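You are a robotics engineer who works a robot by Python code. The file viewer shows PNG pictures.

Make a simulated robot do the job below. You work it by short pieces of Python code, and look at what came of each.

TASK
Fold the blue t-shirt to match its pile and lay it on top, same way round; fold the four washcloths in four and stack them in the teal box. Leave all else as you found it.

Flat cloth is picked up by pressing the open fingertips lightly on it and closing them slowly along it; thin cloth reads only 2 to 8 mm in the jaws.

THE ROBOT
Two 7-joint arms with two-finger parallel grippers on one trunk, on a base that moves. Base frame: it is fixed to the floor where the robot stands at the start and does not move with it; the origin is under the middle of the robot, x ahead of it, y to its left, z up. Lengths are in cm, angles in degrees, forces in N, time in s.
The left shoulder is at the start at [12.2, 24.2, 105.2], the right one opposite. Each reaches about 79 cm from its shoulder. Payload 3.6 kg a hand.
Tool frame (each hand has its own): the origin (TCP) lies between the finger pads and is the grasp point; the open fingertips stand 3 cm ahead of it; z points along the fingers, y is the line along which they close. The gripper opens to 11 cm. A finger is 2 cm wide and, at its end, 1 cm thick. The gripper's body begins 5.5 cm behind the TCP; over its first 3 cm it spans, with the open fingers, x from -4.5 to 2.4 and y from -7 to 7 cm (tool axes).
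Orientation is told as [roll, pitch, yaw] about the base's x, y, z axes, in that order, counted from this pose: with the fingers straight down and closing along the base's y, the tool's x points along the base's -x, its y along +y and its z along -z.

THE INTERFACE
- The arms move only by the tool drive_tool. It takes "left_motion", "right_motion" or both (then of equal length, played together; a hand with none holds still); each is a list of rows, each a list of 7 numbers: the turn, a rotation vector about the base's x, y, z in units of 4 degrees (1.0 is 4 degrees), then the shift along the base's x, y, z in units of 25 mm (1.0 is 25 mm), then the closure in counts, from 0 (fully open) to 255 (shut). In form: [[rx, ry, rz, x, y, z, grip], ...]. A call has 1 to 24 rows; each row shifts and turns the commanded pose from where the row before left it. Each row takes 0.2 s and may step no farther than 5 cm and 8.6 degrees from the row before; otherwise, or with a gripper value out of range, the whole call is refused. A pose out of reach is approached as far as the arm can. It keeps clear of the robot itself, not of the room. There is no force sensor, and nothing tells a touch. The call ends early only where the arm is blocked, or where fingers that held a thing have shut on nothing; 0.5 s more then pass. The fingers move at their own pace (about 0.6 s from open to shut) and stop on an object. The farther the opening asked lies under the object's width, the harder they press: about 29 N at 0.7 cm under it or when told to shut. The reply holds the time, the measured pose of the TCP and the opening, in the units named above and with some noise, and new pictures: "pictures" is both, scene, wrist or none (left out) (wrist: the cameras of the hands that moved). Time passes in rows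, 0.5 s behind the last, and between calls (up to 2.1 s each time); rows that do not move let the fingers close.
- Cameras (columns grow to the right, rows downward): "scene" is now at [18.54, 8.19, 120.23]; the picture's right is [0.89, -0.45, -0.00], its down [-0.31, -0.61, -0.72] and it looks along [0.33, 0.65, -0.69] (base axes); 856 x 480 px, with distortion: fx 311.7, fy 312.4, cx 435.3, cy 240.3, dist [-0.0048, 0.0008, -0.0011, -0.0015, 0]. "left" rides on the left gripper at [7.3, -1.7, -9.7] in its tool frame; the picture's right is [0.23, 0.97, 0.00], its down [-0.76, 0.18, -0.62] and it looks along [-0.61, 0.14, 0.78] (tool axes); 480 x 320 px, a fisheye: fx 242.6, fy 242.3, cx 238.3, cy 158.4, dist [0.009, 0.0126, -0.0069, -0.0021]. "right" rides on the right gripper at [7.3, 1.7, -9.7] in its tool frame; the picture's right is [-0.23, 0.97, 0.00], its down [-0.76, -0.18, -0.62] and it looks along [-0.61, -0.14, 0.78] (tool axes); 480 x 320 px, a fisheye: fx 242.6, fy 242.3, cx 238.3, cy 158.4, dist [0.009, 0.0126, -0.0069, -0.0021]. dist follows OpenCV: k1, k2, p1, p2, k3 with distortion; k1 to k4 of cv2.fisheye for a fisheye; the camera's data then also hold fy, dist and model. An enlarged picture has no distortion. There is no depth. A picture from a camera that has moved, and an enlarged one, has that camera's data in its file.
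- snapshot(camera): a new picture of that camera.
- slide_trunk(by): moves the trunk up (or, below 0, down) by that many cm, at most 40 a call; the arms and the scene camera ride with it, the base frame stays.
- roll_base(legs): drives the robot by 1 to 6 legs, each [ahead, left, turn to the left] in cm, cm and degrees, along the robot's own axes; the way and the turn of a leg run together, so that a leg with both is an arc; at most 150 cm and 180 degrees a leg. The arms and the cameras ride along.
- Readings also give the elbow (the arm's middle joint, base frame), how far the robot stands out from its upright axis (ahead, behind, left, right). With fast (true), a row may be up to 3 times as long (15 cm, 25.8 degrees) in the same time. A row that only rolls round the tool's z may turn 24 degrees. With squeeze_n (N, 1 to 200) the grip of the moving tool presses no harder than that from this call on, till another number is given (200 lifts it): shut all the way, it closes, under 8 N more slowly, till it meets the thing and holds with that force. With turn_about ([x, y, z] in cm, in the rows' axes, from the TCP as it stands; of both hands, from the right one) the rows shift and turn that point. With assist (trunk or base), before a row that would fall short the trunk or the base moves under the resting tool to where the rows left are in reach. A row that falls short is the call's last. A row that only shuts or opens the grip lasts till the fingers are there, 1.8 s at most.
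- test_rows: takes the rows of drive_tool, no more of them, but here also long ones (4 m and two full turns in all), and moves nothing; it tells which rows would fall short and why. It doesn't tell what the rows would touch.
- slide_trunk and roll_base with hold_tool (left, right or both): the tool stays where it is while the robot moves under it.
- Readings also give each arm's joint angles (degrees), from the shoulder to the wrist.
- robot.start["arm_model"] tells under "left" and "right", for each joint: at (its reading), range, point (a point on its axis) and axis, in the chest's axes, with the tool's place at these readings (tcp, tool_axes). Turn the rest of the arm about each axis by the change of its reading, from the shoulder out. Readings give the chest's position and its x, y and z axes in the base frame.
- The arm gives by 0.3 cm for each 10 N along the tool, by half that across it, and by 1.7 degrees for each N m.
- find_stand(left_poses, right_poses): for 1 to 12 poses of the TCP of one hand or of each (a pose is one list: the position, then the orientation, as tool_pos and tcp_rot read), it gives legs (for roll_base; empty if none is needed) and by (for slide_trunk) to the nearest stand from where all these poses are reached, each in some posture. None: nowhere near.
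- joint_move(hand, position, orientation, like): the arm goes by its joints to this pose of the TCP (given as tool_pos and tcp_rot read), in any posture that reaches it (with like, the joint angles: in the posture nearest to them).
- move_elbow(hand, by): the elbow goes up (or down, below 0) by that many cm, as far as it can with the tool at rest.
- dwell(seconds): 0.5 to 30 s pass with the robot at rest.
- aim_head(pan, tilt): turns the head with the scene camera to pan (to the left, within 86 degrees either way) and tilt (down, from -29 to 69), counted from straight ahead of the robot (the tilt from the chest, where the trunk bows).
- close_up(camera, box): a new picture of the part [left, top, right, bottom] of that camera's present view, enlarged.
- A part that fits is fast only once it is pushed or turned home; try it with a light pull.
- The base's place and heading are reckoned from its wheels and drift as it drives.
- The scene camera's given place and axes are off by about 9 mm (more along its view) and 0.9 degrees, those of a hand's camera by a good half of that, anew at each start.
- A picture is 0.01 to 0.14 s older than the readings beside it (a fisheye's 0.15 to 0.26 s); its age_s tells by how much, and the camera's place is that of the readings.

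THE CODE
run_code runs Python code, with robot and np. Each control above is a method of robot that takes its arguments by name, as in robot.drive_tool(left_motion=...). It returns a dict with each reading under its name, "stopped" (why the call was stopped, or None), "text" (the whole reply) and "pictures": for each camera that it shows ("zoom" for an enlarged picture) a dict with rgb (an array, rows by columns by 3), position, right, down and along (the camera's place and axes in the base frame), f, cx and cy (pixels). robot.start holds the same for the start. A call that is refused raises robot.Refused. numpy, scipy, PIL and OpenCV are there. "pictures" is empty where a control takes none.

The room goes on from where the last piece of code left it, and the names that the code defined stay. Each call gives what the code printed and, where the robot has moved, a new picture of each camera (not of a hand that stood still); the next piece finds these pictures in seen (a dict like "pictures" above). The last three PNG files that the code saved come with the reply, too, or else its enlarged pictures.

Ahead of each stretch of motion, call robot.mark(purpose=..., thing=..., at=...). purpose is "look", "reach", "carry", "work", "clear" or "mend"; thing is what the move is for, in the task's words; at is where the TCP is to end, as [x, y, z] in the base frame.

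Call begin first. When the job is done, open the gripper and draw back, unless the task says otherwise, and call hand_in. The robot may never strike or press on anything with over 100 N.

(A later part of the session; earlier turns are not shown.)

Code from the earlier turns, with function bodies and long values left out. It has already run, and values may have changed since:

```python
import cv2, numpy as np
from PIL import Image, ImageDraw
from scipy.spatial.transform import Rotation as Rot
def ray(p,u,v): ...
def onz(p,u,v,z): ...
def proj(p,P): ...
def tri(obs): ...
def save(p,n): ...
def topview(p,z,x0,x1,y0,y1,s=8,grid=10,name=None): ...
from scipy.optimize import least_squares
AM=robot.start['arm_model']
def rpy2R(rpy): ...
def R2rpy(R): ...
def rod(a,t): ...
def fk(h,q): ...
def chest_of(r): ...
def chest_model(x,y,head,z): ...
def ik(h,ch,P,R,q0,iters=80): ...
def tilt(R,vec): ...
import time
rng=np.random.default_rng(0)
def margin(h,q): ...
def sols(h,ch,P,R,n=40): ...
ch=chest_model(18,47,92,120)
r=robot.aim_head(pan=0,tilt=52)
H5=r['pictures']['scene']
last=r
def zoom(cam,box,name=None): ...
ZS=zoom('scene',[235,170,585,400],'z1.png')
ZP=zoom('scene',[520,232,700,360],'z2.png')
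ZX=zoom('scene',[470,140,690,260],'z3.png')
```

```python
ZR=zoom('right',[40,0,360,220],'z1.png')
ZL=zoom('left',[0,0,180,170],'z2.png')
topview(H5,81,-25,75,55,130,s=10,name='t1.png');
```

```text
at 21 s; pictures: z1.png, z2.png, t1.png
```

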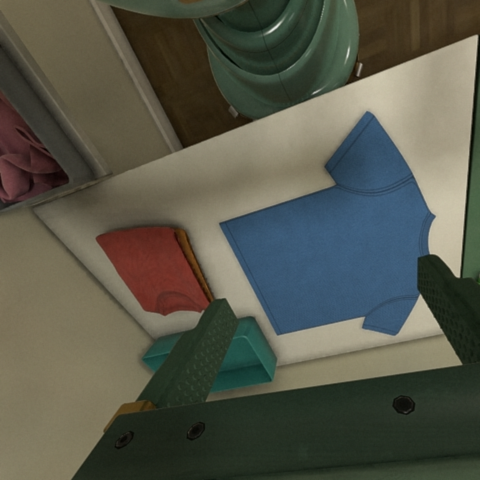

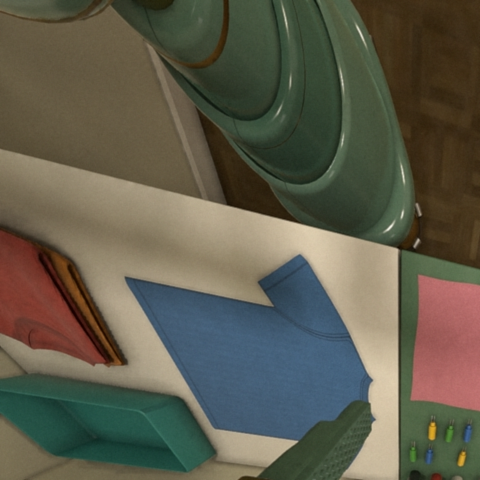

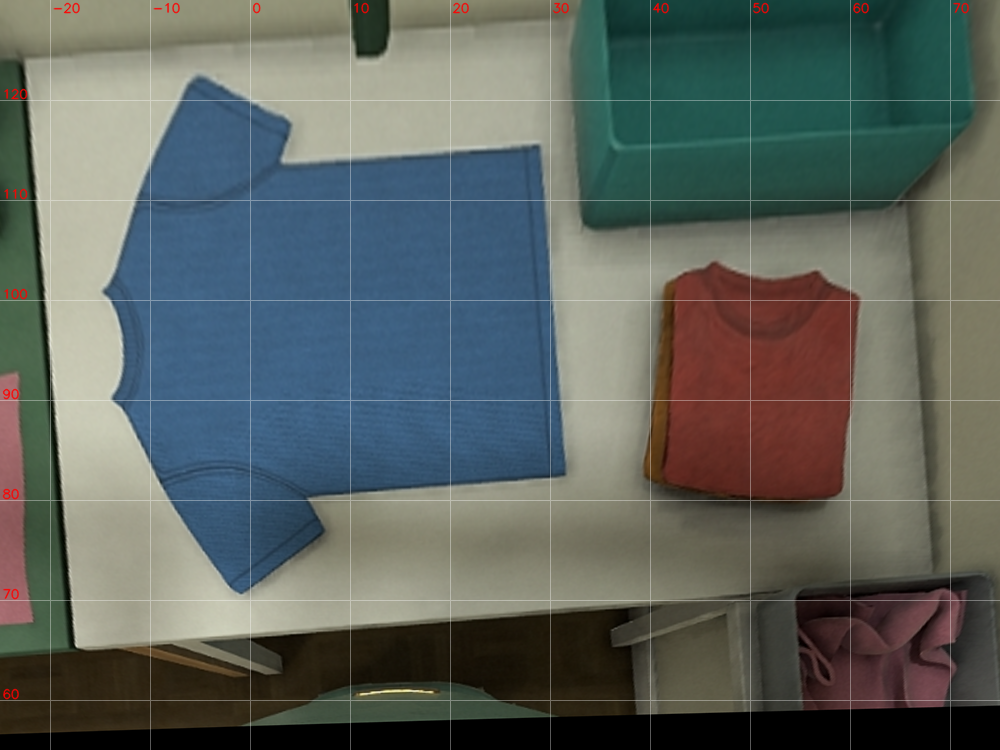

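```python
F={'hem_n':[(ZS,651,332),(ZR,219.5,223),(ZL,125,278)],
'hem_f':[(ZS,598,83.5),(ZR,277,334.5),(ZL,215,428)],
'sl_n_top':[(ZS,293,453),(ZR,370,110),(ZL,300,254)],
'sl_n_low':[(ZS,398,382),(ZR,325,166),(ZL,258,282)],
'col_n':[(ZS,209,249),(ZR,436,217),(ZL,373,381)],
'sl_f_top':[(ZS,342,40),(ZR,394,336)],
'sl_f_low':[(ZS,407,66),(ZR,362,328)],
'tab_fl':[(H5,243,419),(ZR,477,35),(ZL,400,250)],
'red_nr':[(ZP,607,412),(ZR,96,238)],
'red_nl':[(ZP,262,370),(ZR,175,229),(ZL,38,252)],
'red_col_r':[(ZP,430,70),(ZR,165,315),(ZL,32,349)],
'box_nl':[(ZX,193,282),(ZR,251,318),(ZL,145,408)],
'box_fl':[(ZX,140,88),(ZR,272,381),(ZL,188,470)],
}
for k,o in F.items(): print(k,*tri(o), '| scene only z=81', onz(*o[0],81))
for u,v in [(218,68),(266,55),(430,70),(514,105),(607,412),(262,370)]: print(onz(ZP,u,v,85))
for u,v in [(193,282),(140,88),(582,76),(705,266)]: print(onz(ZX,u,v,90))
```

```text
hem_n [31.64 82.01 81.72] [0.26, 0.39, 0.37] | scene only z=81 [31.61 82.44 81.  ]
hem_f [ 29.08 113.59  82.21] [0.52, 0.43, 0.55] | scene only z=81 [ 29.14 115.36  81.  ]
sl_n_top [-0.51 70.46 81.42] [0.18, 0.32, 0.25] | scene only z=81 [-0.81 70.56 81.  ]
sl_n_low [ 8.01 76.61 81.51] [0.34, 0.45, 0.34] | scene only z=81 [ 7.62 76.9  81.  ]
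col_n [-12.96  89.91  81.51] [0.58, 0.62, 0.05] | scene only z=81 [-13.82  90.08  81.  ]
sl_f_top [ -1.79 113.42  89.76] [0.36, 0.36] | scene only z=81 [ -4.97 122.38  81.  ]
sl_f_low [  5.65 111.5   87.45] [0.16, 0.16] | scene only z=81 [  4.35 117.72  81.  ]
tab_fl [-17.35  65.31  79.76] [0.53, 0.58, 0.1] | scene only z=81 [-17.27  65.11  81.  ]
red_nr [55.82 79.01 85.76] [0.19, 0.19] | scene only z=81 [59.03 80.67 81.  ]
red_nl [39.89 80.79 84.61] [0.14, 0.19, 0.28] | scene only z=81 [41.36 82.4  81.  ]
red_col_r [53.85 99.29 85.22] [0.36, 0.27, 0.55] | scene only z=81 [ 56.74 102.87  81.  ]
box_nl [ 31.7  103.5   90.76] [2.07, 2.19, 0.48] | scene only z=81 [ 36.49 115.28  81.  ]
box_fl [ 32.13 122.6   90.96] [0.57, 0.54, 0.81] | scene only z=81 [ 35.13 136.33  81.  ]
[41.29 99.63 85.  ]
[ 44.41 100.71  85.  ]
[54.03 99.89 85.  ]
[58.18 97.47 85.  ]
[56.18 79.15 85.  ]
[39.67 80.76 85.  ]
[ 33.41 106.72  90.  ]
[ 32.25 124.65  90.  ]
[ 62.62 126.91  90.  ]
[ 63.91 108.98  90.  ]
at 21 s; pictures: none, as the robot has not moved
```

```python
from scipy.interpolate import PchipInterpolator
from scipy.spatial.transform import Slerp
CMD={}
def sync(r,hands=('left','right')):
    for h in hands:
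        g=CMD[h]['o'] if h in CMD else 11.0
        CMD[h]=dict(p=np.array(r[h+'_tool_pos'],float),R=rpy2R(r[h+'_tcp_rot']),o=g)
def cnt(o): return float(np.clip(round(255*(1-o/11)),0,255))
def toR(x):
    x=np.array(x,float); return x if x.shape==(3,3) else rpy2R(x)
def samples(h,keys,N,st=None):
    st=st or CMD[h]
    T=[0];P=[st['p']];Rs=[st['R']];O=[st['o']]
    for k in keys:
        n,p,R,o=k
        T.append(n);P.append(P[-1] if p is None else np.array(p,float));Rs.append(Rs[-1] if R is None else toR(R));O.append(O[-1] if o is None else o)
    T=np.array(T,float);P=np.array(P)
    Te=np.r_[-1,T,T[-1]+1]; t=np.minimum(np.arange(1,N+1),T[-1])
    Pi=PchipInterpolator(Te,np.r_[[P[0]],P,[P[-1]]])(t)
    ang=np.r_[0,np.cumsum([Rot.from_matrix(Rs[i+1]@Rs[i].T).magnitude()+1e-6 for i in range(len(Rs)-1)])]
    s=np.clip(0.5*PchipInterpolator(Te,np.r_[0,ang,ang[-1]])(t)+0.5*np.interp(t,T,ang),0,ang[-1])
    Ri=Slerp(ang,Rot.from_matrix(np.array(Rs)))(s).as_matrix()
    return Pi,Ri,np.interp(t,T,O)
def torows(h,S,st=None):
    st=st or CMD[h]; p=st['p'];R=st['R'];rows=[]
    for P,Rr,o in zip(*S):
        rv=np.degrees(Rot.from_matrix(Rr@R.T).as_rotvec())
        rows.append([float(v) for v in np.r_[rv/4,(P-p)/2.5]]+[cnt(o)]); p=P;R=Rr
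    return rows
def brief(r):
    print('t',r['t'],'stopped',r['stopped'])
    for h in ('left','right'):
        d=np.array(r[h+'_tool_pos'])-CMD[h]['p']; da=np.degrees(Rot.from_matrix(rpy2R(r[h+'_tcp_rot'])@CMD[h]['R'].T).magnitude())
        print(' ',h,r[h+'_tool_pos'],r[h+'_tcp_rot'],'open',r[h+'_opening'],'off',d,round(da,1),'q',np.round(r[h+'_joint angles']).astype(int).tolist(),'elb',np.round(r[h+'_elbow']).astype(int).tolist())
def go(L=None,R=None,test=False,quiet=False,**kw):
    global last
    K={h:k for h,k in (('left',L),('right',R)) if k}
    N=int(max(k[-1][0] for k in K.values()))
    S={h:samples(h,k,N) for h,k in K.items()}
    rows={h:torows(h,S[h]) for h in K}
    lim=3 if kw.get('fast') else 1
    for h in K:
        a=np.array(rows[h]); ms=np.linalg.norm(a[:,3:6],axis=1).max()*2.5; mr=np.linalg.norm(a[:,:3],axis=1).max()*4
        if test: print(h,'max step',round(ms,2),'max turn',round(mr,1))
        elif ms>5*lim or mr>8.6*lim and not kw.get('_roll'): raise ValueError(f'{h} step {ms:.2f} turn {mr:.1f}')
    kw.pop('_roll',None)
    if test:
        st=1 if N<=24 else int(np.ceil(N/24)); idx=list(range(N-1,-1,-st))[::-1]
        rr={h+'_motion':torows(h,tuple(x[idx] for x in S[h])) for h in K}
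        r=robot.test_rows(**rr); print(r['text']); return r
    nch=int(np.ceil(N/24)); cuts=kw.pop('cuts',None) or [int(round(N*i/nch)) for i in range(1,nch)]
    cuts=[0]+list(cuts)+[N]
    for a,b in zip(cuts[:-1],cuts[1:]):
        r=robot.drive_tool(**{h+'_motion':rows[h][a:b] for h in K},**kw); last=r
        for h in K: CMD[h]=dict(p=S[h][0][b-1].copy(),R=S[h][1][b-1].copy(),o=float(S[h][2][b-1]))
        far=max(np.linalg.norm(np.array(r[h+'_tool_pos'])-CMD[h]['p']) for h in K)
        if r['stopped'] or far>1.5:
            print('!!',r['text']); brief(r); sync(r,tuple(K)); return r
    if not quiet: brief(r)
    return r
sync(last)
print('leg',onz(H5,355,440,0),onz(H5,560,428,0))
qB=[75,31,-90,105,98,-100,15]
for by,z in ((44.75,110),(50.75,110),(50.75,114),(50.75,118)):
    ch=chest_model(16.3,by,91.8,z)
    for h,P,yaw in (('left',[0,116.5,84.3],4),('right',[26.5,113,84.3],184)):
        q,e,el=ik(h,ch,P,rpy2R([0,0,yaw]),qB,200); print(by,z,h,np.round(q),round(e,2),el)
```

```text
leg [-15.45  69.51   0.  ] [64.4  75.86  0.  ]
44.75 110 left [  91.   -4.  -34.   19.   66. -109.  -38.] 1.85 [ -3.14  85.79 107.98]
44.75 110 right [  94.    7.  -78.   39.  109. -108.  -26.] 0.01 [ 39.89  87.36 104.56]
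50.75 110 left [  93.   14.  -79.   52.  112. -109.  -16.] 0.01 [-14.06  91.2  104.11]
50.75 110 right [  92.   19.  -81.   69.  113. -110.   -8.] 0.0 [ 46.88  92.44 103.62]
50.75 114 left [  88.    9.  -78.   40.  106. -103.  -26.] 0.01 [-11.07  89.94 106.55]
50.75 114 right [  86.   16.  -81.   61.  108. -105.  -15.] 0.02 [ 45.15  90.98 105.7 ]
50.75 118 left [ 85.  -4. -77.  11. 101. -92. -45.] 0.24 [ -3.92  88.33 110.23]
50.75 118 right [ 81.  11. -80.  50. 102. -99. -24.] 0.01 [ 42.63  89.41 108.02]
at 21 s; pictures: none, as the robot has not moved
```

```python
robot.mark(purpose='reach',thing='blue t-shirt, far side',at=[27,100,114])
r=robot.roll_base(legs=[[6,0,0]]); last=r; sync(r); print(r['robot x, y, heading'], r['t'])
ch=chest_of(r)
tg={'right':([27,100,114],[0,0,184]),'left':([-1,101,114],[0,0,4])}
Q={}
for h,(P,o) in tg.items():
    q,e,el=ik(h,ch,P,rpy2R(o),[90,35,-80,90,105,-115,10],200); Q[h]=q; print(h,np.round(q),e,el)
    q0=np.array(r[h+'_joint angles'])
    for s in np.linspace(0,1,9):
        p,R,pts,_=fk(h,q0+(q-q0)*s); print('   ',ch[0]+ch[1]@p, ch[0]+ch[1]@pts[3])
```

```text
[15.97, 50.57, 91.5] 22.4
right [  95.   29.  -82.   92.  133. -122.   13.] 0.005030922433211132 [ 51.58  85.38 128.56]
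    [  9.18  85.05 125.67] [ 37.88  82.41 144.86]
    [  2.83  81.59 127.87] [ 39.61  83.6  143.03]
    [ -2.28  82.03 134.6 ] [ 41.34  84.58 141.08]
    [ -3.77  88.81 141.33] [ 43.07  85.32 139.04]
    [ -0.79  99.46 142.59] [ 44.8   85.83 136.94]
    [  5.54 108.17 136.6 ] [ 46.53  86.09 134.81]
    [ 13.14 110.39 126.71] [ 48.23  86.09 132.68]
    [ 20.46 106.31 118.24] [ 49.92  85.86 130.59]
    [ 27. 100. 114.] [ 51.58  85.38 128.56]
left [  95.   31.  -81.   89.  133. -123.   12.] 0.001984898551876359 [-22.85  82.56 128.49]
    [-31.97  81.81 125.52] [ -4.22  84.63 136.39]
    [-37.75  85.74 136.6 ] [ -6.88  84.87 136.39]
    [-37.49  88.63 150.31] [ -9.28  84.96 136.14]
    [-29.94  92.25 161.36] [-11.49  84.96 135.6 ]
    [-17.73  97.66 164.84] [-13.59  84.88 134.73]
    [ -5.86 103.79 158.74] [-15.71  84.69 133.54]
    [  1.31 107.78 144.97] [-17.92  84.31 132.04]
    [  2.36 106.98 128.33] [-20.29  83.64 130.32]
    [ -1. 101. 114.] [-22.85  82.56 128.49]
at 22 s; pictures: scene, right, left
```

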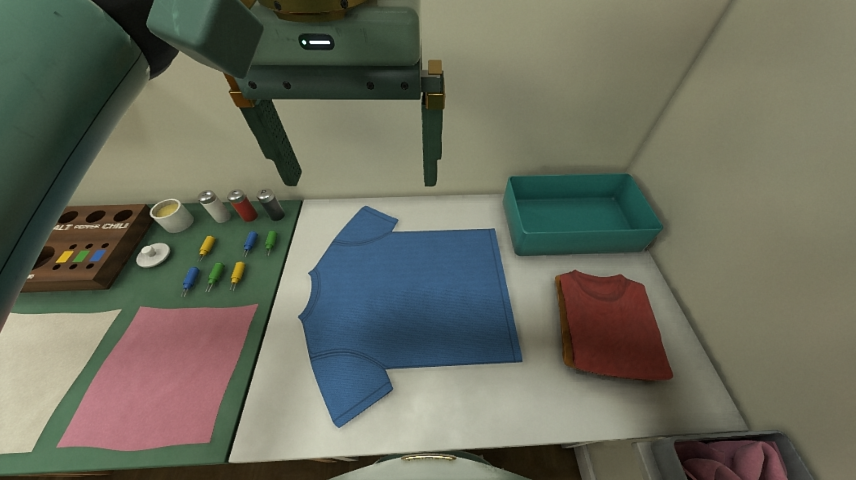

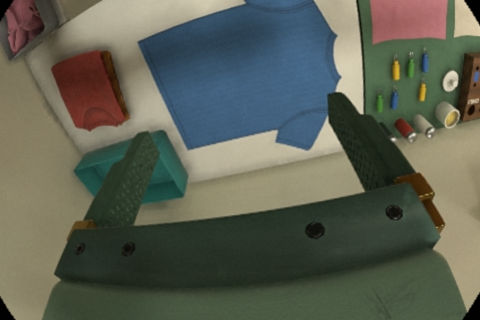

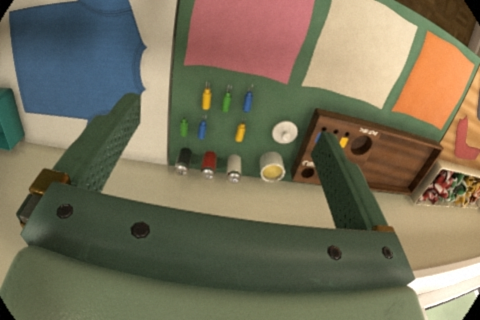

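```python
S3=dict(seen); ZS=zoom('scene',[235,190,585,440]); ZR=zoom('right',[40,0,360,220]); save(ZS,'z1.png')
robot.mark(purpose='reach',thing='blue t-shirt, far hem corner',at=[27,100,114])
try:
    r=robot.joint_move(hand='right',position=[27,100,114],orientation=[0,0,-176],like=[float(v) for v in Q['right']]); last=r; sync(r); brief(r)
except robot.Refused as e: print('refused',e)
```

```text
t 29.0 stopped None
  left [-31.97, 82.03, 125.39] [0.3, 0.5, 91.1] open 11.0 off [0. 0. 0.] 0.0 q [109, -14, 72, 109, -63, -132, -52] elb [-4, 85, 136]
  right [27.0, 99.96, 113.99] [0.1, -0.1, -176.1] open 11.0 off [0. 0. 0.] 0.0 q [97, 29, -83, 92, 134, -120, 13] elb [52, 85, 129]
at 29 s; pictures: scene, right, z1.png
```

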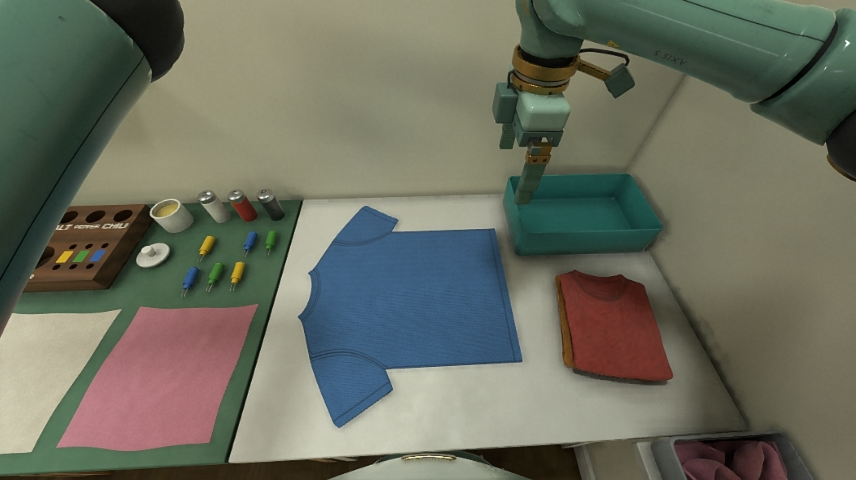

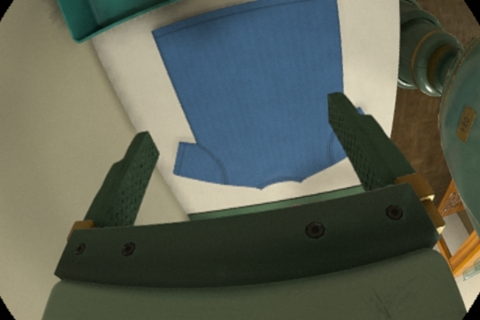

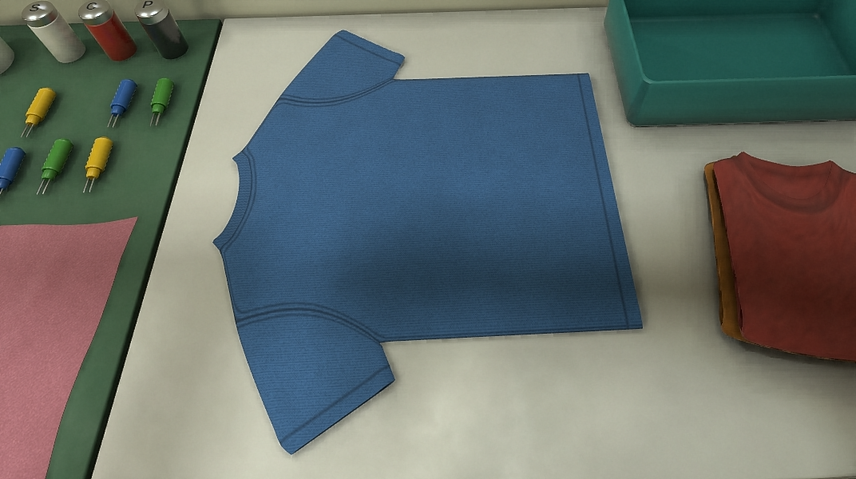

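```python
ZR2=zoom('right',[90,0,400,220],'z1.png')
robot.mark(purpose='reach',thing='blue t-shirt, far sleeve',at=[-1,101,114])
try:
    r=robot.joint_move(hand='left',position=[-1,101,114],orientation=[0,0,4],like=[float(v) for v in Q['left']]); last=r; sync(r); brief(r)
except robot.Refused as e: print('refused',e)
```

```text
t 33.8 stopped None
  left [-0.96, 101.02, 114.02] [0.0, 0.2, 4.1] open 11.0 off [0. 0. 0.] 0.0 q [97, 31, -83, 89, 133, -122, 12] elb [-23, 83, 129]
  right [26.98, 100.02, 114.01] [0.0, -0.1, -176.1] open 11.0 off [0. 0. 0.] 0.0 q [97, 29, -83, 92, 134, -121, 13] elb [52, 85, 129]
at 34 s; pictures: scene, left, z1.png
```

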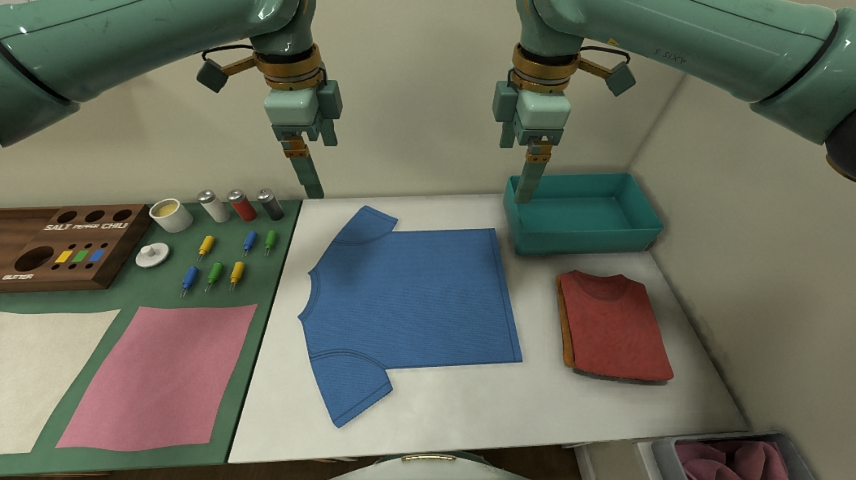

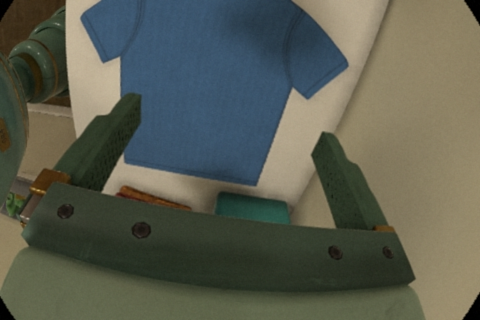

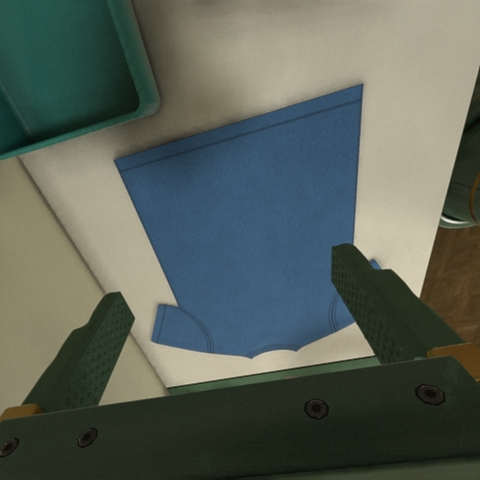

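```python
S4=dict(seen); S4['right']=robot.snapshot(camera='right')['pictures']['right']
ZL2=zoom('left',[70,0,370,210]); 
def big(p,name,s=2):
    im=Image.fromarray(p['rgb']); im.resize((im.width*s,im.height*s),Image.BICUBIC).save(name)
big(ZL2,'z1.png'); big(ZR2,'z2.png')
```

```text
at 34 s; pictures: z1.png, z2.png
```

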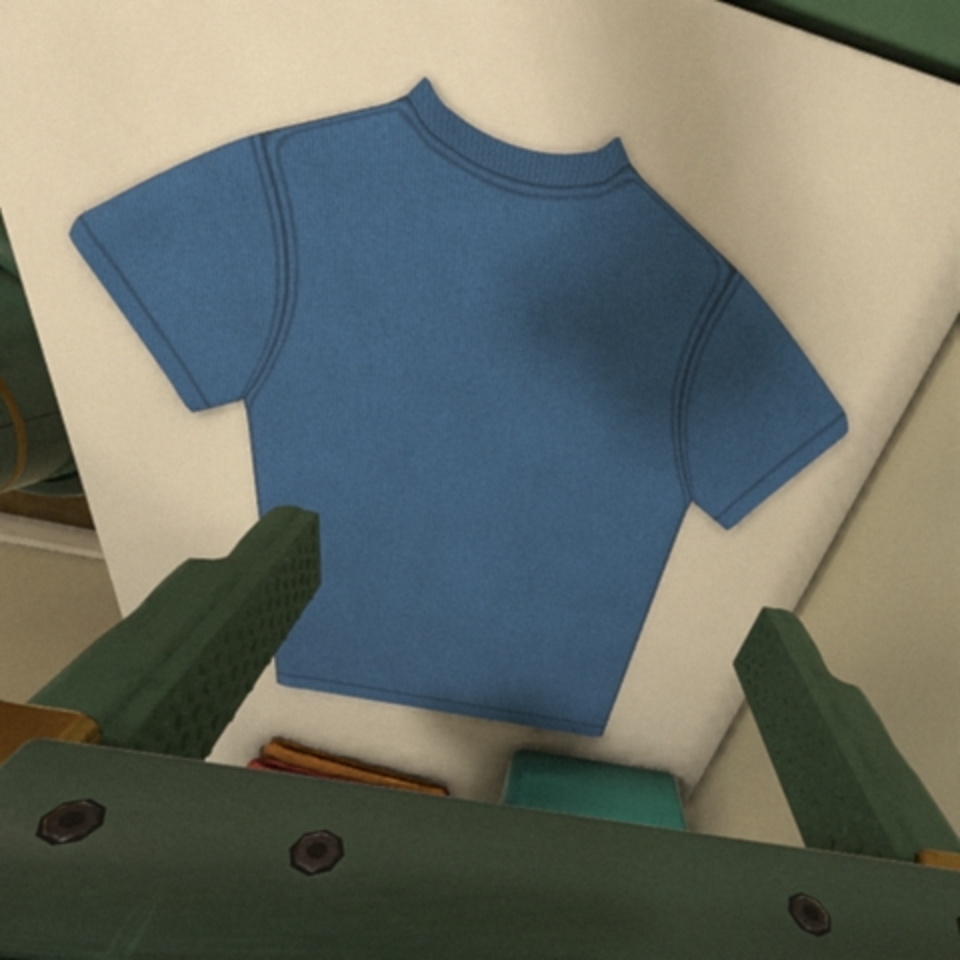

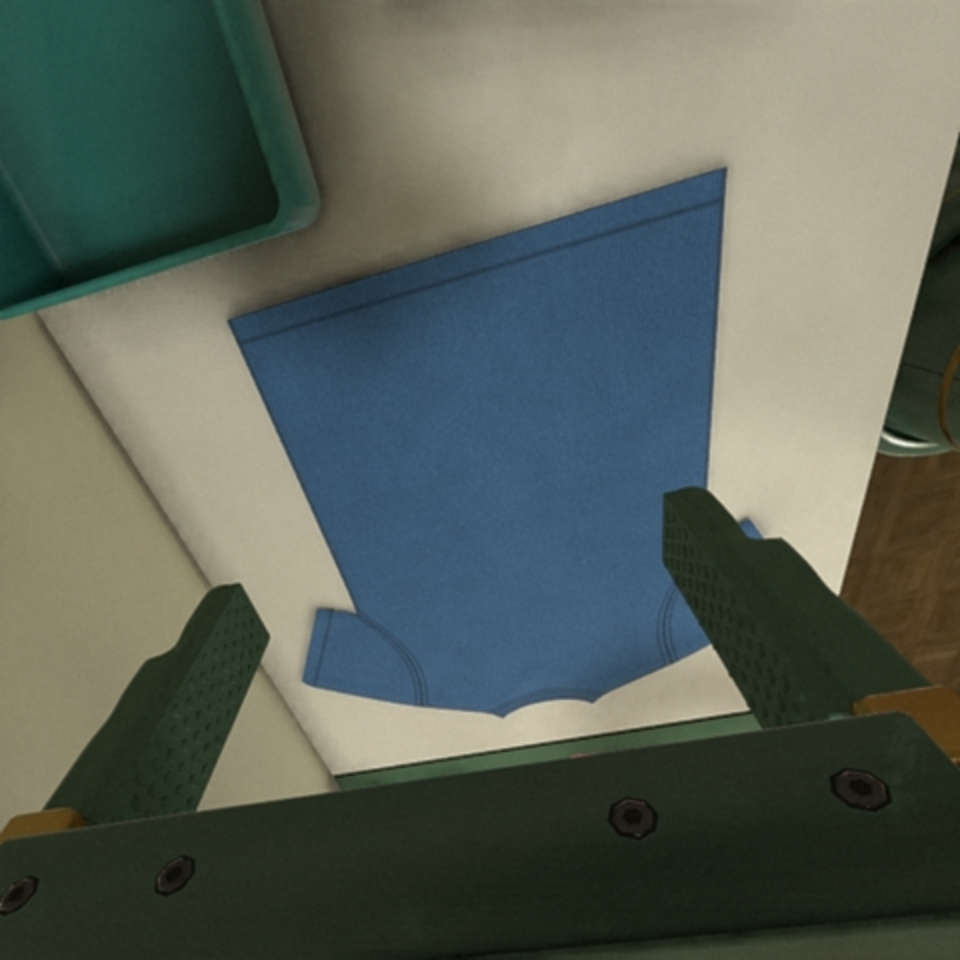

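```python
def b2(p,u,v,s=2): return (p,(u+0.5)/s-0.5,(v+0.5)/s-0.5)
F={'hem_n':[(ZS,643,328),b2(ZR2,726,167),b2(ZL2,279,685)],
'hem_f':[(ZS,588.5,73),b2(ZR2,228,320),b2(ZL2,603,736)],
'sl_f_top':[(ZS,343,29.5),b2(ZR2,303,680),b2(ZL2,848,429)],
'sl_f_low':[(ZS,405.5,56),b2(ZR2,317,608),b2(ZL2,728,530)],
'pit_f':[(ZS,394,79),b2(ZR2,356,611),b2(ZL2,692,502)],
'col_f':[(ZS,232.5,158),b2(ZR2,503,717),b2(ZL2,619,137)],
'col_n':[(ZS,212.5,242),b2(ZR2,594,703),b2(ZL2,425,77)],
'sl_n_top':[(ZS,291,455),b2(ZL2,70,234)],
'sl_n_low':[(ZS,395,380),b2(ZL2,194,412)],
'pit_n':[(ZS,382,342),b2(ZL2,244,400)],
}
PT={}
for k,o in F.items():
    X,res=tri(o); PT[k]=X; print(k,X,res,'| z=81.5:',*[onz(*a,81.5)[:2] for a in o])
print('back edge',onz(*b2(ZL2,940,345),81.2),onz(*b2(ZL2,800,598),81.2),onz(*b2(ZR2,100,405),81.2),onz(*b2(ZR2,320,750),81.2))
print('box rim', tri([(ZS,645,80),b2(ZR2,288,222)]))
```

```text
hem_n [33.11 82.56 81.14] [1.48, 0.95, 0.67] | z=81.5: [31.5  82.19] [34.05 82.49] [33.58 82.87]
hem_f [ 30.39 115.23  81.16] [1.34, 1.16, 0.7] | z=81.5: [ 28.95 114.88] [ 31.44 114.49] [ 30.83 115.69]
sl_f_top [ -3.83 122.39  79.76] [1.55, 1.49, 0.67] | z=81.5: [ -4.8  121.81] [ -0.72 120.26] [ -3.5  121.95]
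sl_f_low [  5.76 117.34  80.42] [1.51, 1.38, 0.68] | z=81.5: [  4.48 117.12] [  7.86 115.93] [  5.99 117.36]
pit_f [  4.58 113.68  79.99] [1.5, 1.29, 0.69] | z=81.5: [  3.39 113.05] [  6.93 112.38] [  4.74 113.58]
col_f [-13.65 100.71  79.31] [1.67, 1.32, 0.54] | z=81.5: [-14.34 100.35] [ -9.65 100.04] [-12.88 100.76]
col_n [-12.69  89.85  79.58] [1.63, 1.21, 0.51] | z=81.5: [-13.5   89.78] [-9.08 90.02] [-12.    90.24]
sl_n_top [ 0.05 70.77 81.78] [0.76, 0.76] | z=81.5: [-0.69 70.41] [ 0.72 71.06]
sl_n_low [ 8.34 77.04 82.04] [0.74, 0.74] | z=81.5: [ 7.68 76.72] [ 9.16 77.2 ]
pit_n [ 6.62 80.37 81.88] [0.66, 0.66] | z=81.5: [ 6.03 80.07] [ 7.29 80.59]
back edge [ -9.84 124.77  81.2 ] [  9.95 126.57  81.2 ] [ 27.8  126.24  81.2 ] [-12.04 122.1   81.2 ]
box rim (array([ 34.66, 107.51,  88.55]), [0.99, 0.99])
at 34 s; pictures: none, as the robot has not moved
```

```python
def tool_of(r,h): return np.array(r[h+'_tool_pos']),rpy2R(r[h+'_tcp_rot'])
def tips(r,h):
    p,R=tool_of(r,h); o=r[h+'_opening']/2
    return np.array([p+R@np.array([x,y*o,3]) for y in (-1,1) for x in (1,-1)])
print('L',proj(ZL2,tips(last,'left'))*2+0.5); print('R',proj(ZR2,tips(last,'right'))*2+0.5)
ZA=zoom('scene',[250,120,370,220]); ZB=zoom('scene',[470,120,590,220])
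for Z,h,n in ((ZA,'left','z1.png'),(ZB,'right','z2.png')):
    im=Z['rgb'].copy(); uv=proj(Z,tips(last,h)); print(h,uv)
    for u,v in uv: cv2.circle(im,(int(u),int(v)),2,(255,0,0),-1)
    save(im,n)
print({k:v for k,v in ZL2.items() if k!='rgb'})
```

```text
L [[344.54 512.13]
 [345.08 584.2 ]
 [770.52 602.16]
 [738.83 660.41]]
R [[246.43 580.11]
 [277.2  636.47]
 [658.05 492.56]
 [657.67 562.31]]
left [[475.69 349.72]
 [544.66 347.97]
 [536.44 122.77]
 [596.14 121.5 ]]
right [[374.71 156.81]
 [314.6  158.1 ]
 [452.53 394.44]
 [382.99 396.2 ]]
{'position': array([ -8.13,  98.77, 123.81]), 'right': array([-0.3 ,  0.96,  0.  ]), 'down': array([0.75, 0.23, 0.62]), 'along': array([ 0.59,  0.19, -0.78]), 'f': 279.7, 'cx': 279.8, 'cy': 335.6, 'age_s': 0.208}
at 34 s; pictures: z1.png, z2.png
```

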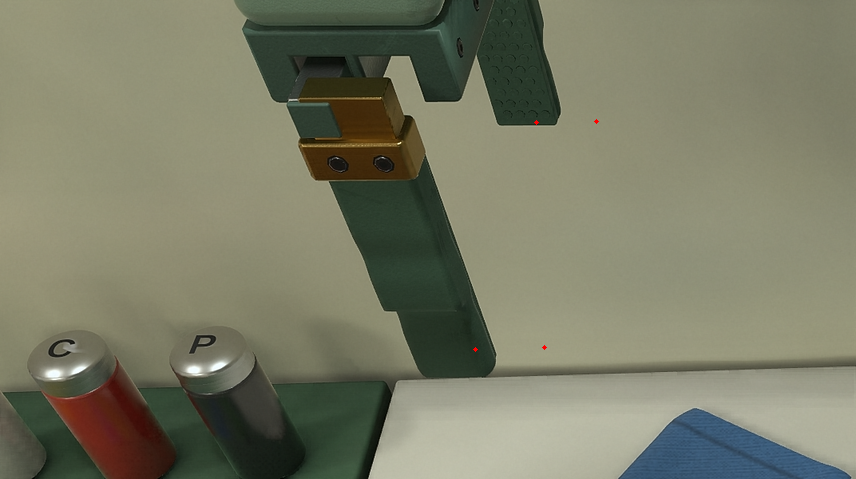

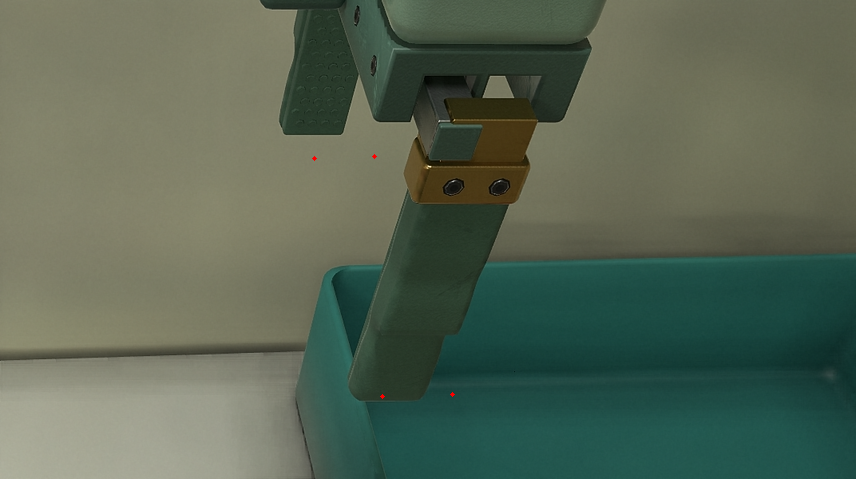

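```python
# camera corrections are kept in each camera's own (unzoomed) axes
CAL={c:np.zeros(6) for c in ('scene','left','right')}
def axes(p): return np.array([p['right'],p['down'],p['along']],float).T
def corr(p,cam,cal=None,base=None):
    c=(cal or CAL)[cam]; A=axes(base or p); q=dict(p)
    dR=Rot.from_rotvec(A@np.radians(c[3:])).as_matrix()
    q['position']=np.array(p['position'])+A@c[:3]
    for k in ('right','down','along'): q[k]=dR@np.array(p[k],float)
    return q
print(axes(ZL2).T,axes(S4['left']).T, axes(ZS).T, axes(S4['scene']).T)
OBS=[]  # (cam, picture, u, v, kind, ref)
cams={id(ZS):'scene',id(ZR2):'right',id(ZL2):'left',id(ZA):'scene',id(ZB):'scene'}
for k,o in F.items():
    for p,u,v in o: OBS.append((cams[id(p)],p,u,v,'pt',k))
pl,Rl=tool_of(last,'left'); pr,Rr=tool_of(last,'right')
for (u,v),(x,y) in zip([(318,514),(320,582),(765,608),(734,663)],[(1,-1),(-1,-1),(1,1),(-1,1)]): OBS.append(('left',*b2(ZL2,u,v),'own',(pl,Rl,x,y,5.5)))
for (u,v),(x,y) in zip([(240,584),(269,638),(664,494),(663,559)],[(1,-1),(-1,-1),(1,1),(-1,1)]): OBS.append(('right',*b2(ZR2,u,v),'own',(pr,Rr,x,y,5.5)))
for (u,v),(x,y,o) in zip([(497,125),(557,124.5),(456,377)],[(1,1,5.5),(-1,1,5.5),(0,-1,6.4)]): OBS.append(('scene',ZA,u,v,'tip',(pl,Rl,x,y,o)))
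for (u,v),(x,y,o) in zip([(343,134),(282,134),(389,400)],[(1,-1,5.5),(-1,-1,5.5),(0,1,6.4)]): OBS.append(('scene',ZB,u,v,'tip',(pr,Rr,x,y,o)))
def fit(zprior=None,verbose=True):
    names=sorted({o[5] for o in OBS if o[4]=='pt'})
    def unpack(x):
        cal={c:x[6*i:6*i+6] for i,c in enumerate(('scene','left','right'))}
        return cal,x[18],x[19],{n:np.r_[x[20+2*i:22+2*i],x[18]] for i,n in enumerate(names)}
    def res(x):
        cal,z,gap,P=unpack(x); e=[]; cache={}
        for cam,p,u,v,kind,ref in OBS:
            if id(p) not in cache: cache[id(p)]=corr(p,cam,cal)
            o,d=ray(cache[id(p)],u,v)
            if kind=='pt': X=P[ref]; s=0.2
            else:
                tp,tR,a,b,w=ref; X=tp+tR@np.array([a*0.97,b*(w+gap),3]); s=0.07 if kind=='own' else 0.3
            e+=list(np.cross(X-o,d)/s)
        e+=list(cal['scene']/np.array([.6,.6,.9,.7,.7,.7]))
        for c in ('left','right'): e+=list(cal[c]/np.array([.35,.35,.5,.45,.45,.45]))
        e.append(gap/0.1)
        if zprior: e.append((z-zprior)/0.1)
        return np.array(e)
    x0=np.r_[np.zeros(18),81.3,0,np.concatenate([PT[n][:2] for n in names])]
    s=least_squares(res,x0); cal,z,gap,P=unpack(s.x)
    if verbose: print('rms',np.sqrt(np.mean(s.fun**2)),'z',z,'gap',gap,'sd z',np.sqrt(np.linalg.inv(s.jac.T@s.jac)[18,18])); print(cal)
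    return cal,z,P
cal,zs,P=fit(); CAL.update(cal)
for k in P: print(k,P[k])
```

```text
[[-0.3   0.96  0.  ]
 [ 0.75  0.23  0.62]
 [ 0.59  0.19 -0.78]] [[-0.3   0.96  0.  ]
 [ 0.75  0.23  0.62]
 [ 0.59  0.19 -0.78]] [[ 1.    0.03  0.  ]
 [ 0.02 -0.79 -0.61]
 [-0.02  0.61 -0.79]] [[ 1.    0.03  0.  ]
 [ 0.02 -0.79 -0.61]
 [-0.02  0.61 -0.79]]
rms 0.6752908877066499 z 80.20744750367373 gap 0.11306474138640485 sd z 0.3231821290018437
{'scene': array([ 0.83, -0.08,  0.29, -0.35,  0.42,  0.18]), 'left': array([ 0.49,  0.15,  0.45,  1.06, -0.51,  0.25]), 'right': array([ 0.27, -0.48,  0.06, -1.78, -0.82,  0.07])}
col_f [-13.36 100.97  80.21]
col_n [-12.61  90.27  80.21]
hem_f [ 30.58 115.46  80.21]
hem_n [33.07 82.47 80.21]
pit_f [  4.65 113.75  80.21]
pit_n [ 7.02 80.26 80.21]
sl_f_low [  5.81 117.58  80.21]
sl_f_top [ -3.6  122.39  80.21]
sl_n_low [ 8.78 76.82 80.21]
sl_n_top [ 0.18 70.48 80.21]
at 34 s; pictures: none, as the robot has not moved
```

```python
ZLc=corr(ZL2,'left'); ZRc=corr(ZR2,'right'); ZSc=corr(ZS,'scene')
print('back edge',onz(*b2(ZLc,940,345),80),onz(*b2(ZLc,800,598),80),onz(*b2(ZRc,100,405),80),onz(*b2(ZRc,320,750),80),onz(ZSc,225,19,80),onz(ZSc,600,8,80))
print('box rim', tri([(ZSc,645,80),b2(ZRc,288,222)]))
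robot.mark(purpose='reach',thing='blue t-shirt, far sleeve and far hem corner',at=[26.5,113.5,87.5])
r=robot.slide_trunk(by=-15.5); last=r; sync(r); brief(r); print(r['chest position'],r['trunk travel left (down, up)'])
L=[(8,[-2,116,88],[0,0,4],4.5)]; R=[(8,[26.3,113.6,88],[0,0,184],4.2)]
go(L,R,test=True)
```

```text
back edge [-10.12 125.4   80.  ] [  9.87 126.83  80.  ] [ 26.87 127.62  80.  ] [-15.71 124.42  80.  ] [-20.96 124.32  80.  ] [ 33.45 128.11  80.  ]
box rim (array([ 34.86, 107.06,  89.11]), [0.03, 0.03])
t 36.3 stopped None
  left [-1.03, 100.95, 98.65] [-0.2, 0.2, 4.1] open 11.0 off [0. 0. 0.] 0.0 q [112, 36, -92, 102, 135, -112, 14] elb [-25, 86, 116]
  right [27.0, 99.92, 98.61] [0.0, -0.1, -176.2] open 11.0 off [0. 0. 0.] 0.0 q [113, 33, -94, 105, 135, -110, 14] elb [54, 89, 117]
[15.78, 58.42, 112.36] [-23.7, 52.6]
left max step 3.39 max turn 0.0
right max step 3.18 max turn 0.0
every row is in reach
at 36 s; pictures: scene, right, left
```

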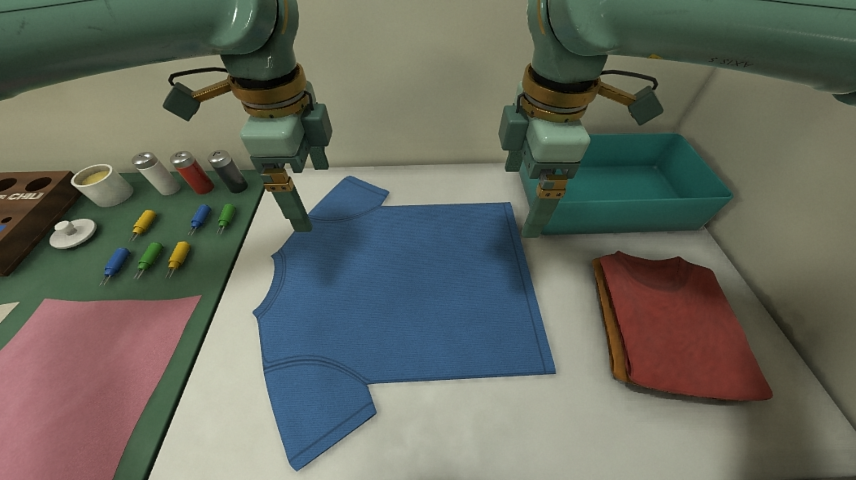

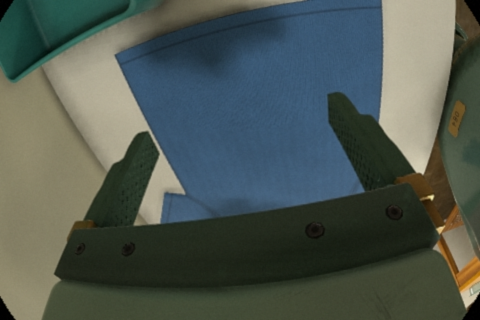

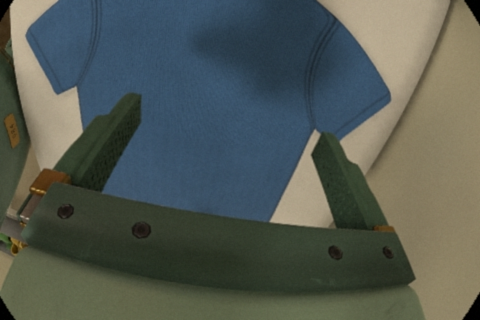

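```python
def bluemask(rgb):
    a=rgb.astype(float); return ((a[...,2]-a[...,0])/(a.sum(-1)+1)>0.11)&(a[...,2]>a[...,1]*1.08)
DIRS={'hem_f':(1,1),'hem_n':(1,-1),'col_f':(-1,0.25),'col_n':(-1,-0.4),'sl_f_low':(1,0.25),'sl_n_low':(1,-0.15),'sl_f_top':(-0.1,1),'sl_n_top':(0.15,-1)}
def auto_corners(cam,box,z,skip=()):
    p=zoom(cam,box); pc=corr(p,cam); m=bluemask(p['rgb']).astype(np.uint8)
    m=cv2.morphologyEx(m,cv2.MORPH_OPEN,np.ones((2,2),np.uint8))
    cs,_=cv2.findContours(m,cv2.RETR_EXTERNAL,cv2.CHAIN_APPROX_NONE); c=np.concatenate([k[:,0] for k in cs if len(k)>60])
    W=np.array([onz(pc,u,v,z) for u,v in c]); im=p['rgb'].copy(); out={}
    for k,d in DIRS.items():
        if k in skip: continue
        near=np.linalg.norm(W[:,:2]-P[k][:2],axis=1)<2.5
        if near.sum()<5: continue
        i=np.where(near)[0][np.argmax(W[near,:2]@np.array(d))]; u,v=c[i]
        if min(u,v,im.shape[1]-u,im.shape[0]-v)<4: continue
        out[k]=(cam,p,float(u),float(v),'pt',k); cv2.circle(im,(int(u),int(v)),4,(255,0,0),1); print(cam,k,u,v,W[i],W[i]-P[k])
    return out,im
o1,i1=auto_corners('scene',[230,160,590,478],80.2)
o2,i2=auto_corners('left',[10,0,410,200],80.2)
o3,i3=auto_corners('right',[90,0,410,230],80.2)
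save(i1,'z1.png'); save(np.hstack([i2,i3]) if i2.shape[0]==i3.shape[0] else i2,'z2.png')
```

```text
scene hem_f 578 65 [ 30.59 114.94  80.2 ] [ 0.01 -0.52 -0.01]
scene hem_n 646 321 [32.83 82.2  80.2 ] [-0.24 -0.28 -0.01]
scene col_f 221 144 [-13.06 100.81  80.2 ] [ 0.3  -0.16 -0.01]
scene col_n 192 230 [-12.37  90.01  80.2 ] [ 0.24 -0.26 -0.01]
scene sl_f_low 395 48 [  5.53 117.52  80.2 ] [-0.28 -0.07 -0.01]
scene sl_n_low 377 380 [ 8.69 76.78 80.2 ] [-0.09 -0.04 -0.01]
scene sl_f_top 336 25 [ -3.57 122.04  80.2 ] [ 0.02 -0.35 -0.01]
scene sl_n_top 259 467 [ 0.32 70.58 80.2 ] [ 0.14  0.09 -0.01]
left col_f 351 166 [-13.13 101.28  80.2 ] [ 0.23  0.31 -0.01]
left col_n 263 137 [-12.37  90.22  80.2 ] [ 0.24 -0.05 -0.01]
left sl_f_low 391 311 [  4.86 118.25  80.2 ] [-0.94  0.67 -0.01]
left sl_n_low 183 273 [ 8.72 76.78 80.2 ] [-0.05 -0.04 -0.01]
left sl_f_top 434 283 [ -3.11 122.68  80.2 ] [ 0.49  0.29 -0.01]
left sl_n_top 122 207 [ 0.42 70.63 80.2 ] [ 0.24  0.15 -0.01]
right hem_f 64 188 [ 30.44 114.78  80.2 ] [-0.15 -0.68 -0.01]
right hem_n 420 81 [32.84 82.4  80.2 ] [-0.23 -0.07 -0.01]
right sl_f_low 136 354 [  5.31 116.87  80.2 ] [-0.5  -0.72 -0.01]
right sl_f_top 130 388 [ -3.7  121.54  80.2 ] [-0.1  -0.85 -0.01]
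at 36 s; pictures: z1.png, z2.png
```

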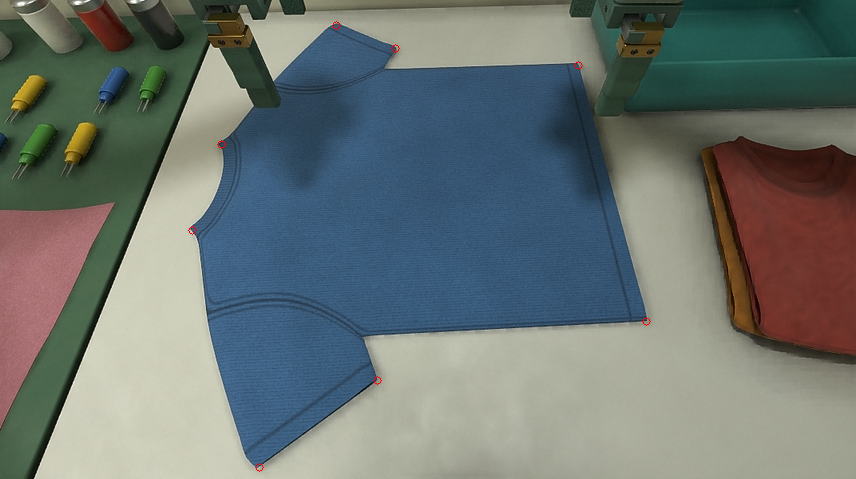

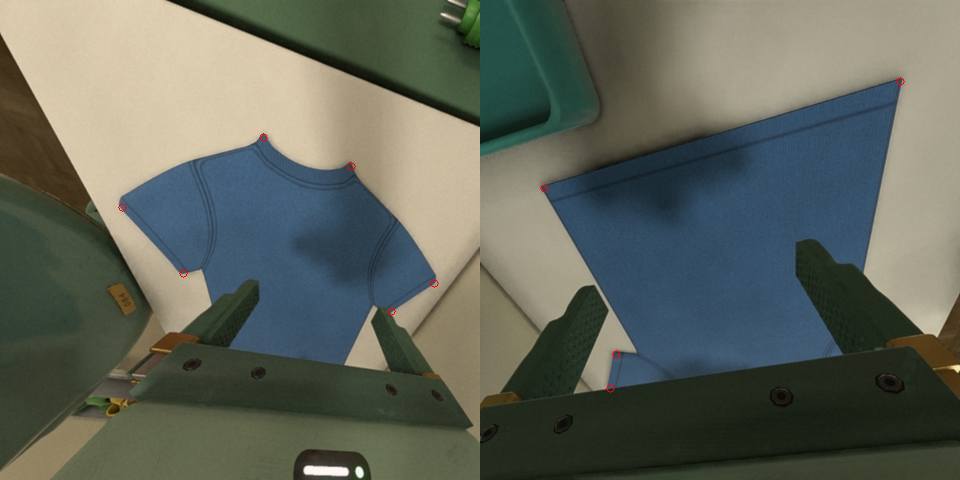

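```python
o2.pop('sl_f_low')
OBS+=list(o1.values())+list(o2.values())+list(o3.values())
cal,zs,P=fit(); CAL.update(cal)
for k in P: print(k,P[k])
L=[(8,[-2,116.8,86.2],[0,0,4],4.5)]; R=[(8,[26.3,113.5,86.2],[0,0,184],4.2)]
r=go(L,R)
```

```text
rms 0.7493385824917674 z 80.39313744048786 gap 0.13340924180547542 sd z 0.16919336529435572
{'scene': array([ 0.83, -0.41,  0.21, -0.66,  0.43,  0.29]), 'left': array([ 0.58,  0.14,  0.43,  1.08, -0.85,  0.14]), 'right': array([ 0.21, -0.49, -0.04, -1.84, -0.68,  0.38])}
col_f [-13.22 100.92  80.39]
col_n [-12.52  90.15  80.39]
hem_f [ 30.55 114.98  80.39]
hem_n [32.93 82.26 80.39]
pit_f [  4.7  113.54  80.39]
pit_n [ 6.99 80.12 80.39]
sl_f_low [  5.74 117.19  80.39]
sl_f_top [ -3.44 121.98  80.39]
sl_n_low [ 8.69 76.7  80.39]
sl_n_top [ 0.21 70.45 80.39]
t 38.5 stopped None
  left [-1.99, 116.87, 86.04] [0.3, 0.0, 3.7] open 4.51 off [ 0.01  0.07 -0.16] 0.4 q [94, 13, -85, 44, 114, -103, -24] elb [-14, 90, 108]
  right [26.29, 113.56, 86.08] [0.2, 0.2, -175.9] open 4.2 off [-0.01  0.06 -0.12] 0.3 q [95, 17, -90, 61, 117, -103, -16] elb [45, 92, 108]
at 39 s; pictures: scene, right, left
```

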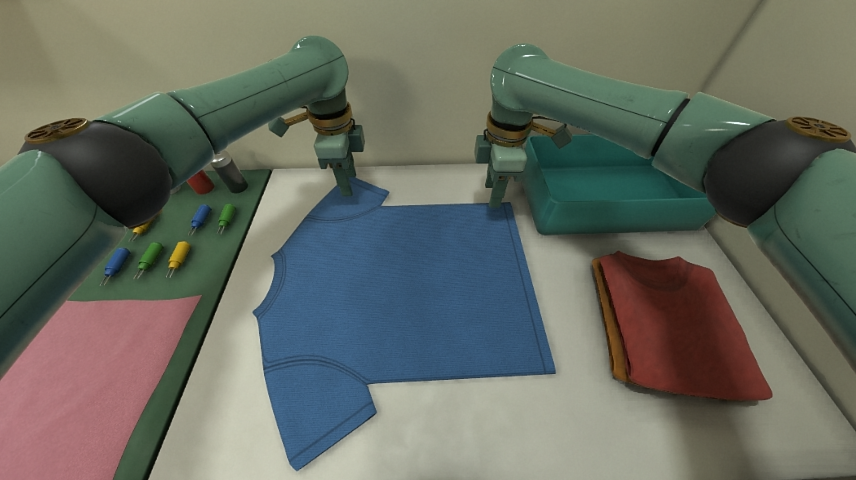

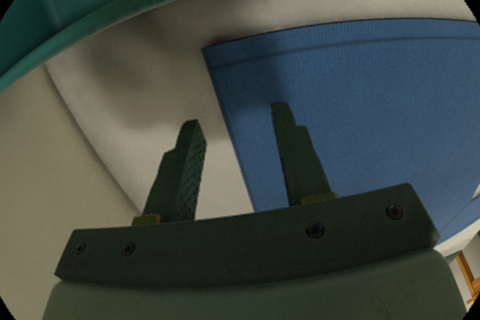

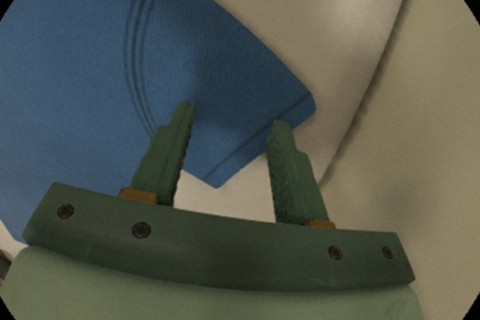

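```python
o2,i2=auto_corners('left',[120,20,360,220],80.4,skip=('col_f','col_n','sl_n_low','sl_n_top'))
o3,i3=auto_corners('right',[120,10,360,210],80.4,skip=('sl_f_low','sl_f_top','hem_n'))
OBS+=list(o2.values())+list(o3.values())
cal,zs,P=fit(); CAL.update(cal)
def topc(p,cam,*a,**k): return topview(corr(p,cam),*a,**k)
a=topc(seen['left'],'left',zs,-12,12,106,130,s=20,grid=2); b=topc(seen['right'],'right',zs,14,38,102,126,s=20,grid=2)
save(np.hstack([a,b]),'t1.png')
r=go([(5,[-2,117.2,zs+3.0],None,None)],[(5,[26.3,113.1,zs+3.0],None,None)])
```

```text
left sl_f_low 200 372 [  5.93 117.56  80.4 ] [0.2  0.37 0.01]
left sl_f_top 368 240 [ -3.54 122.55  80.4 ] [-0.1   0.56  0.01]
right hem_f 175 156 [ 30.61 115.04  80.4 ] [0.06 0.06 0.01]
rms 0.753581005234544 z 80.36510389777573 gap 0.14013903870759756 sd z 0.13608510540806226
{'scene': array([ 0.8 , -0.36,  0.25, -0.55,  0.46,  0.36]), 'left': array([ 0.53,  0.13,  0.42,  1.05, -0.7 ,  0.28]), 'right': array([ 0.27, -0.49, -0.06, -1.86, -0.87,  0.39])}
t 40.0 stopped None
  left [-2.02, 117.27, 83.49] [0.4, -0.5, 3.8] open 4.49 off [-0.02  0.07  0.12] 0.7 q [91, 10, -85, 38, 112, -100, -29] elb [-12, 90, 106]
  right [26.25, 113.11, 83.24] [0.2, 0.2, -175.8] open 4.2 off [-0.05  0.01 -0.13] 0.3 q [92, 16, -90, 61, 113, -100, -17] elb [45, 91, 106]
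at 40 s; pictures: scene, right, left, t1.png
```

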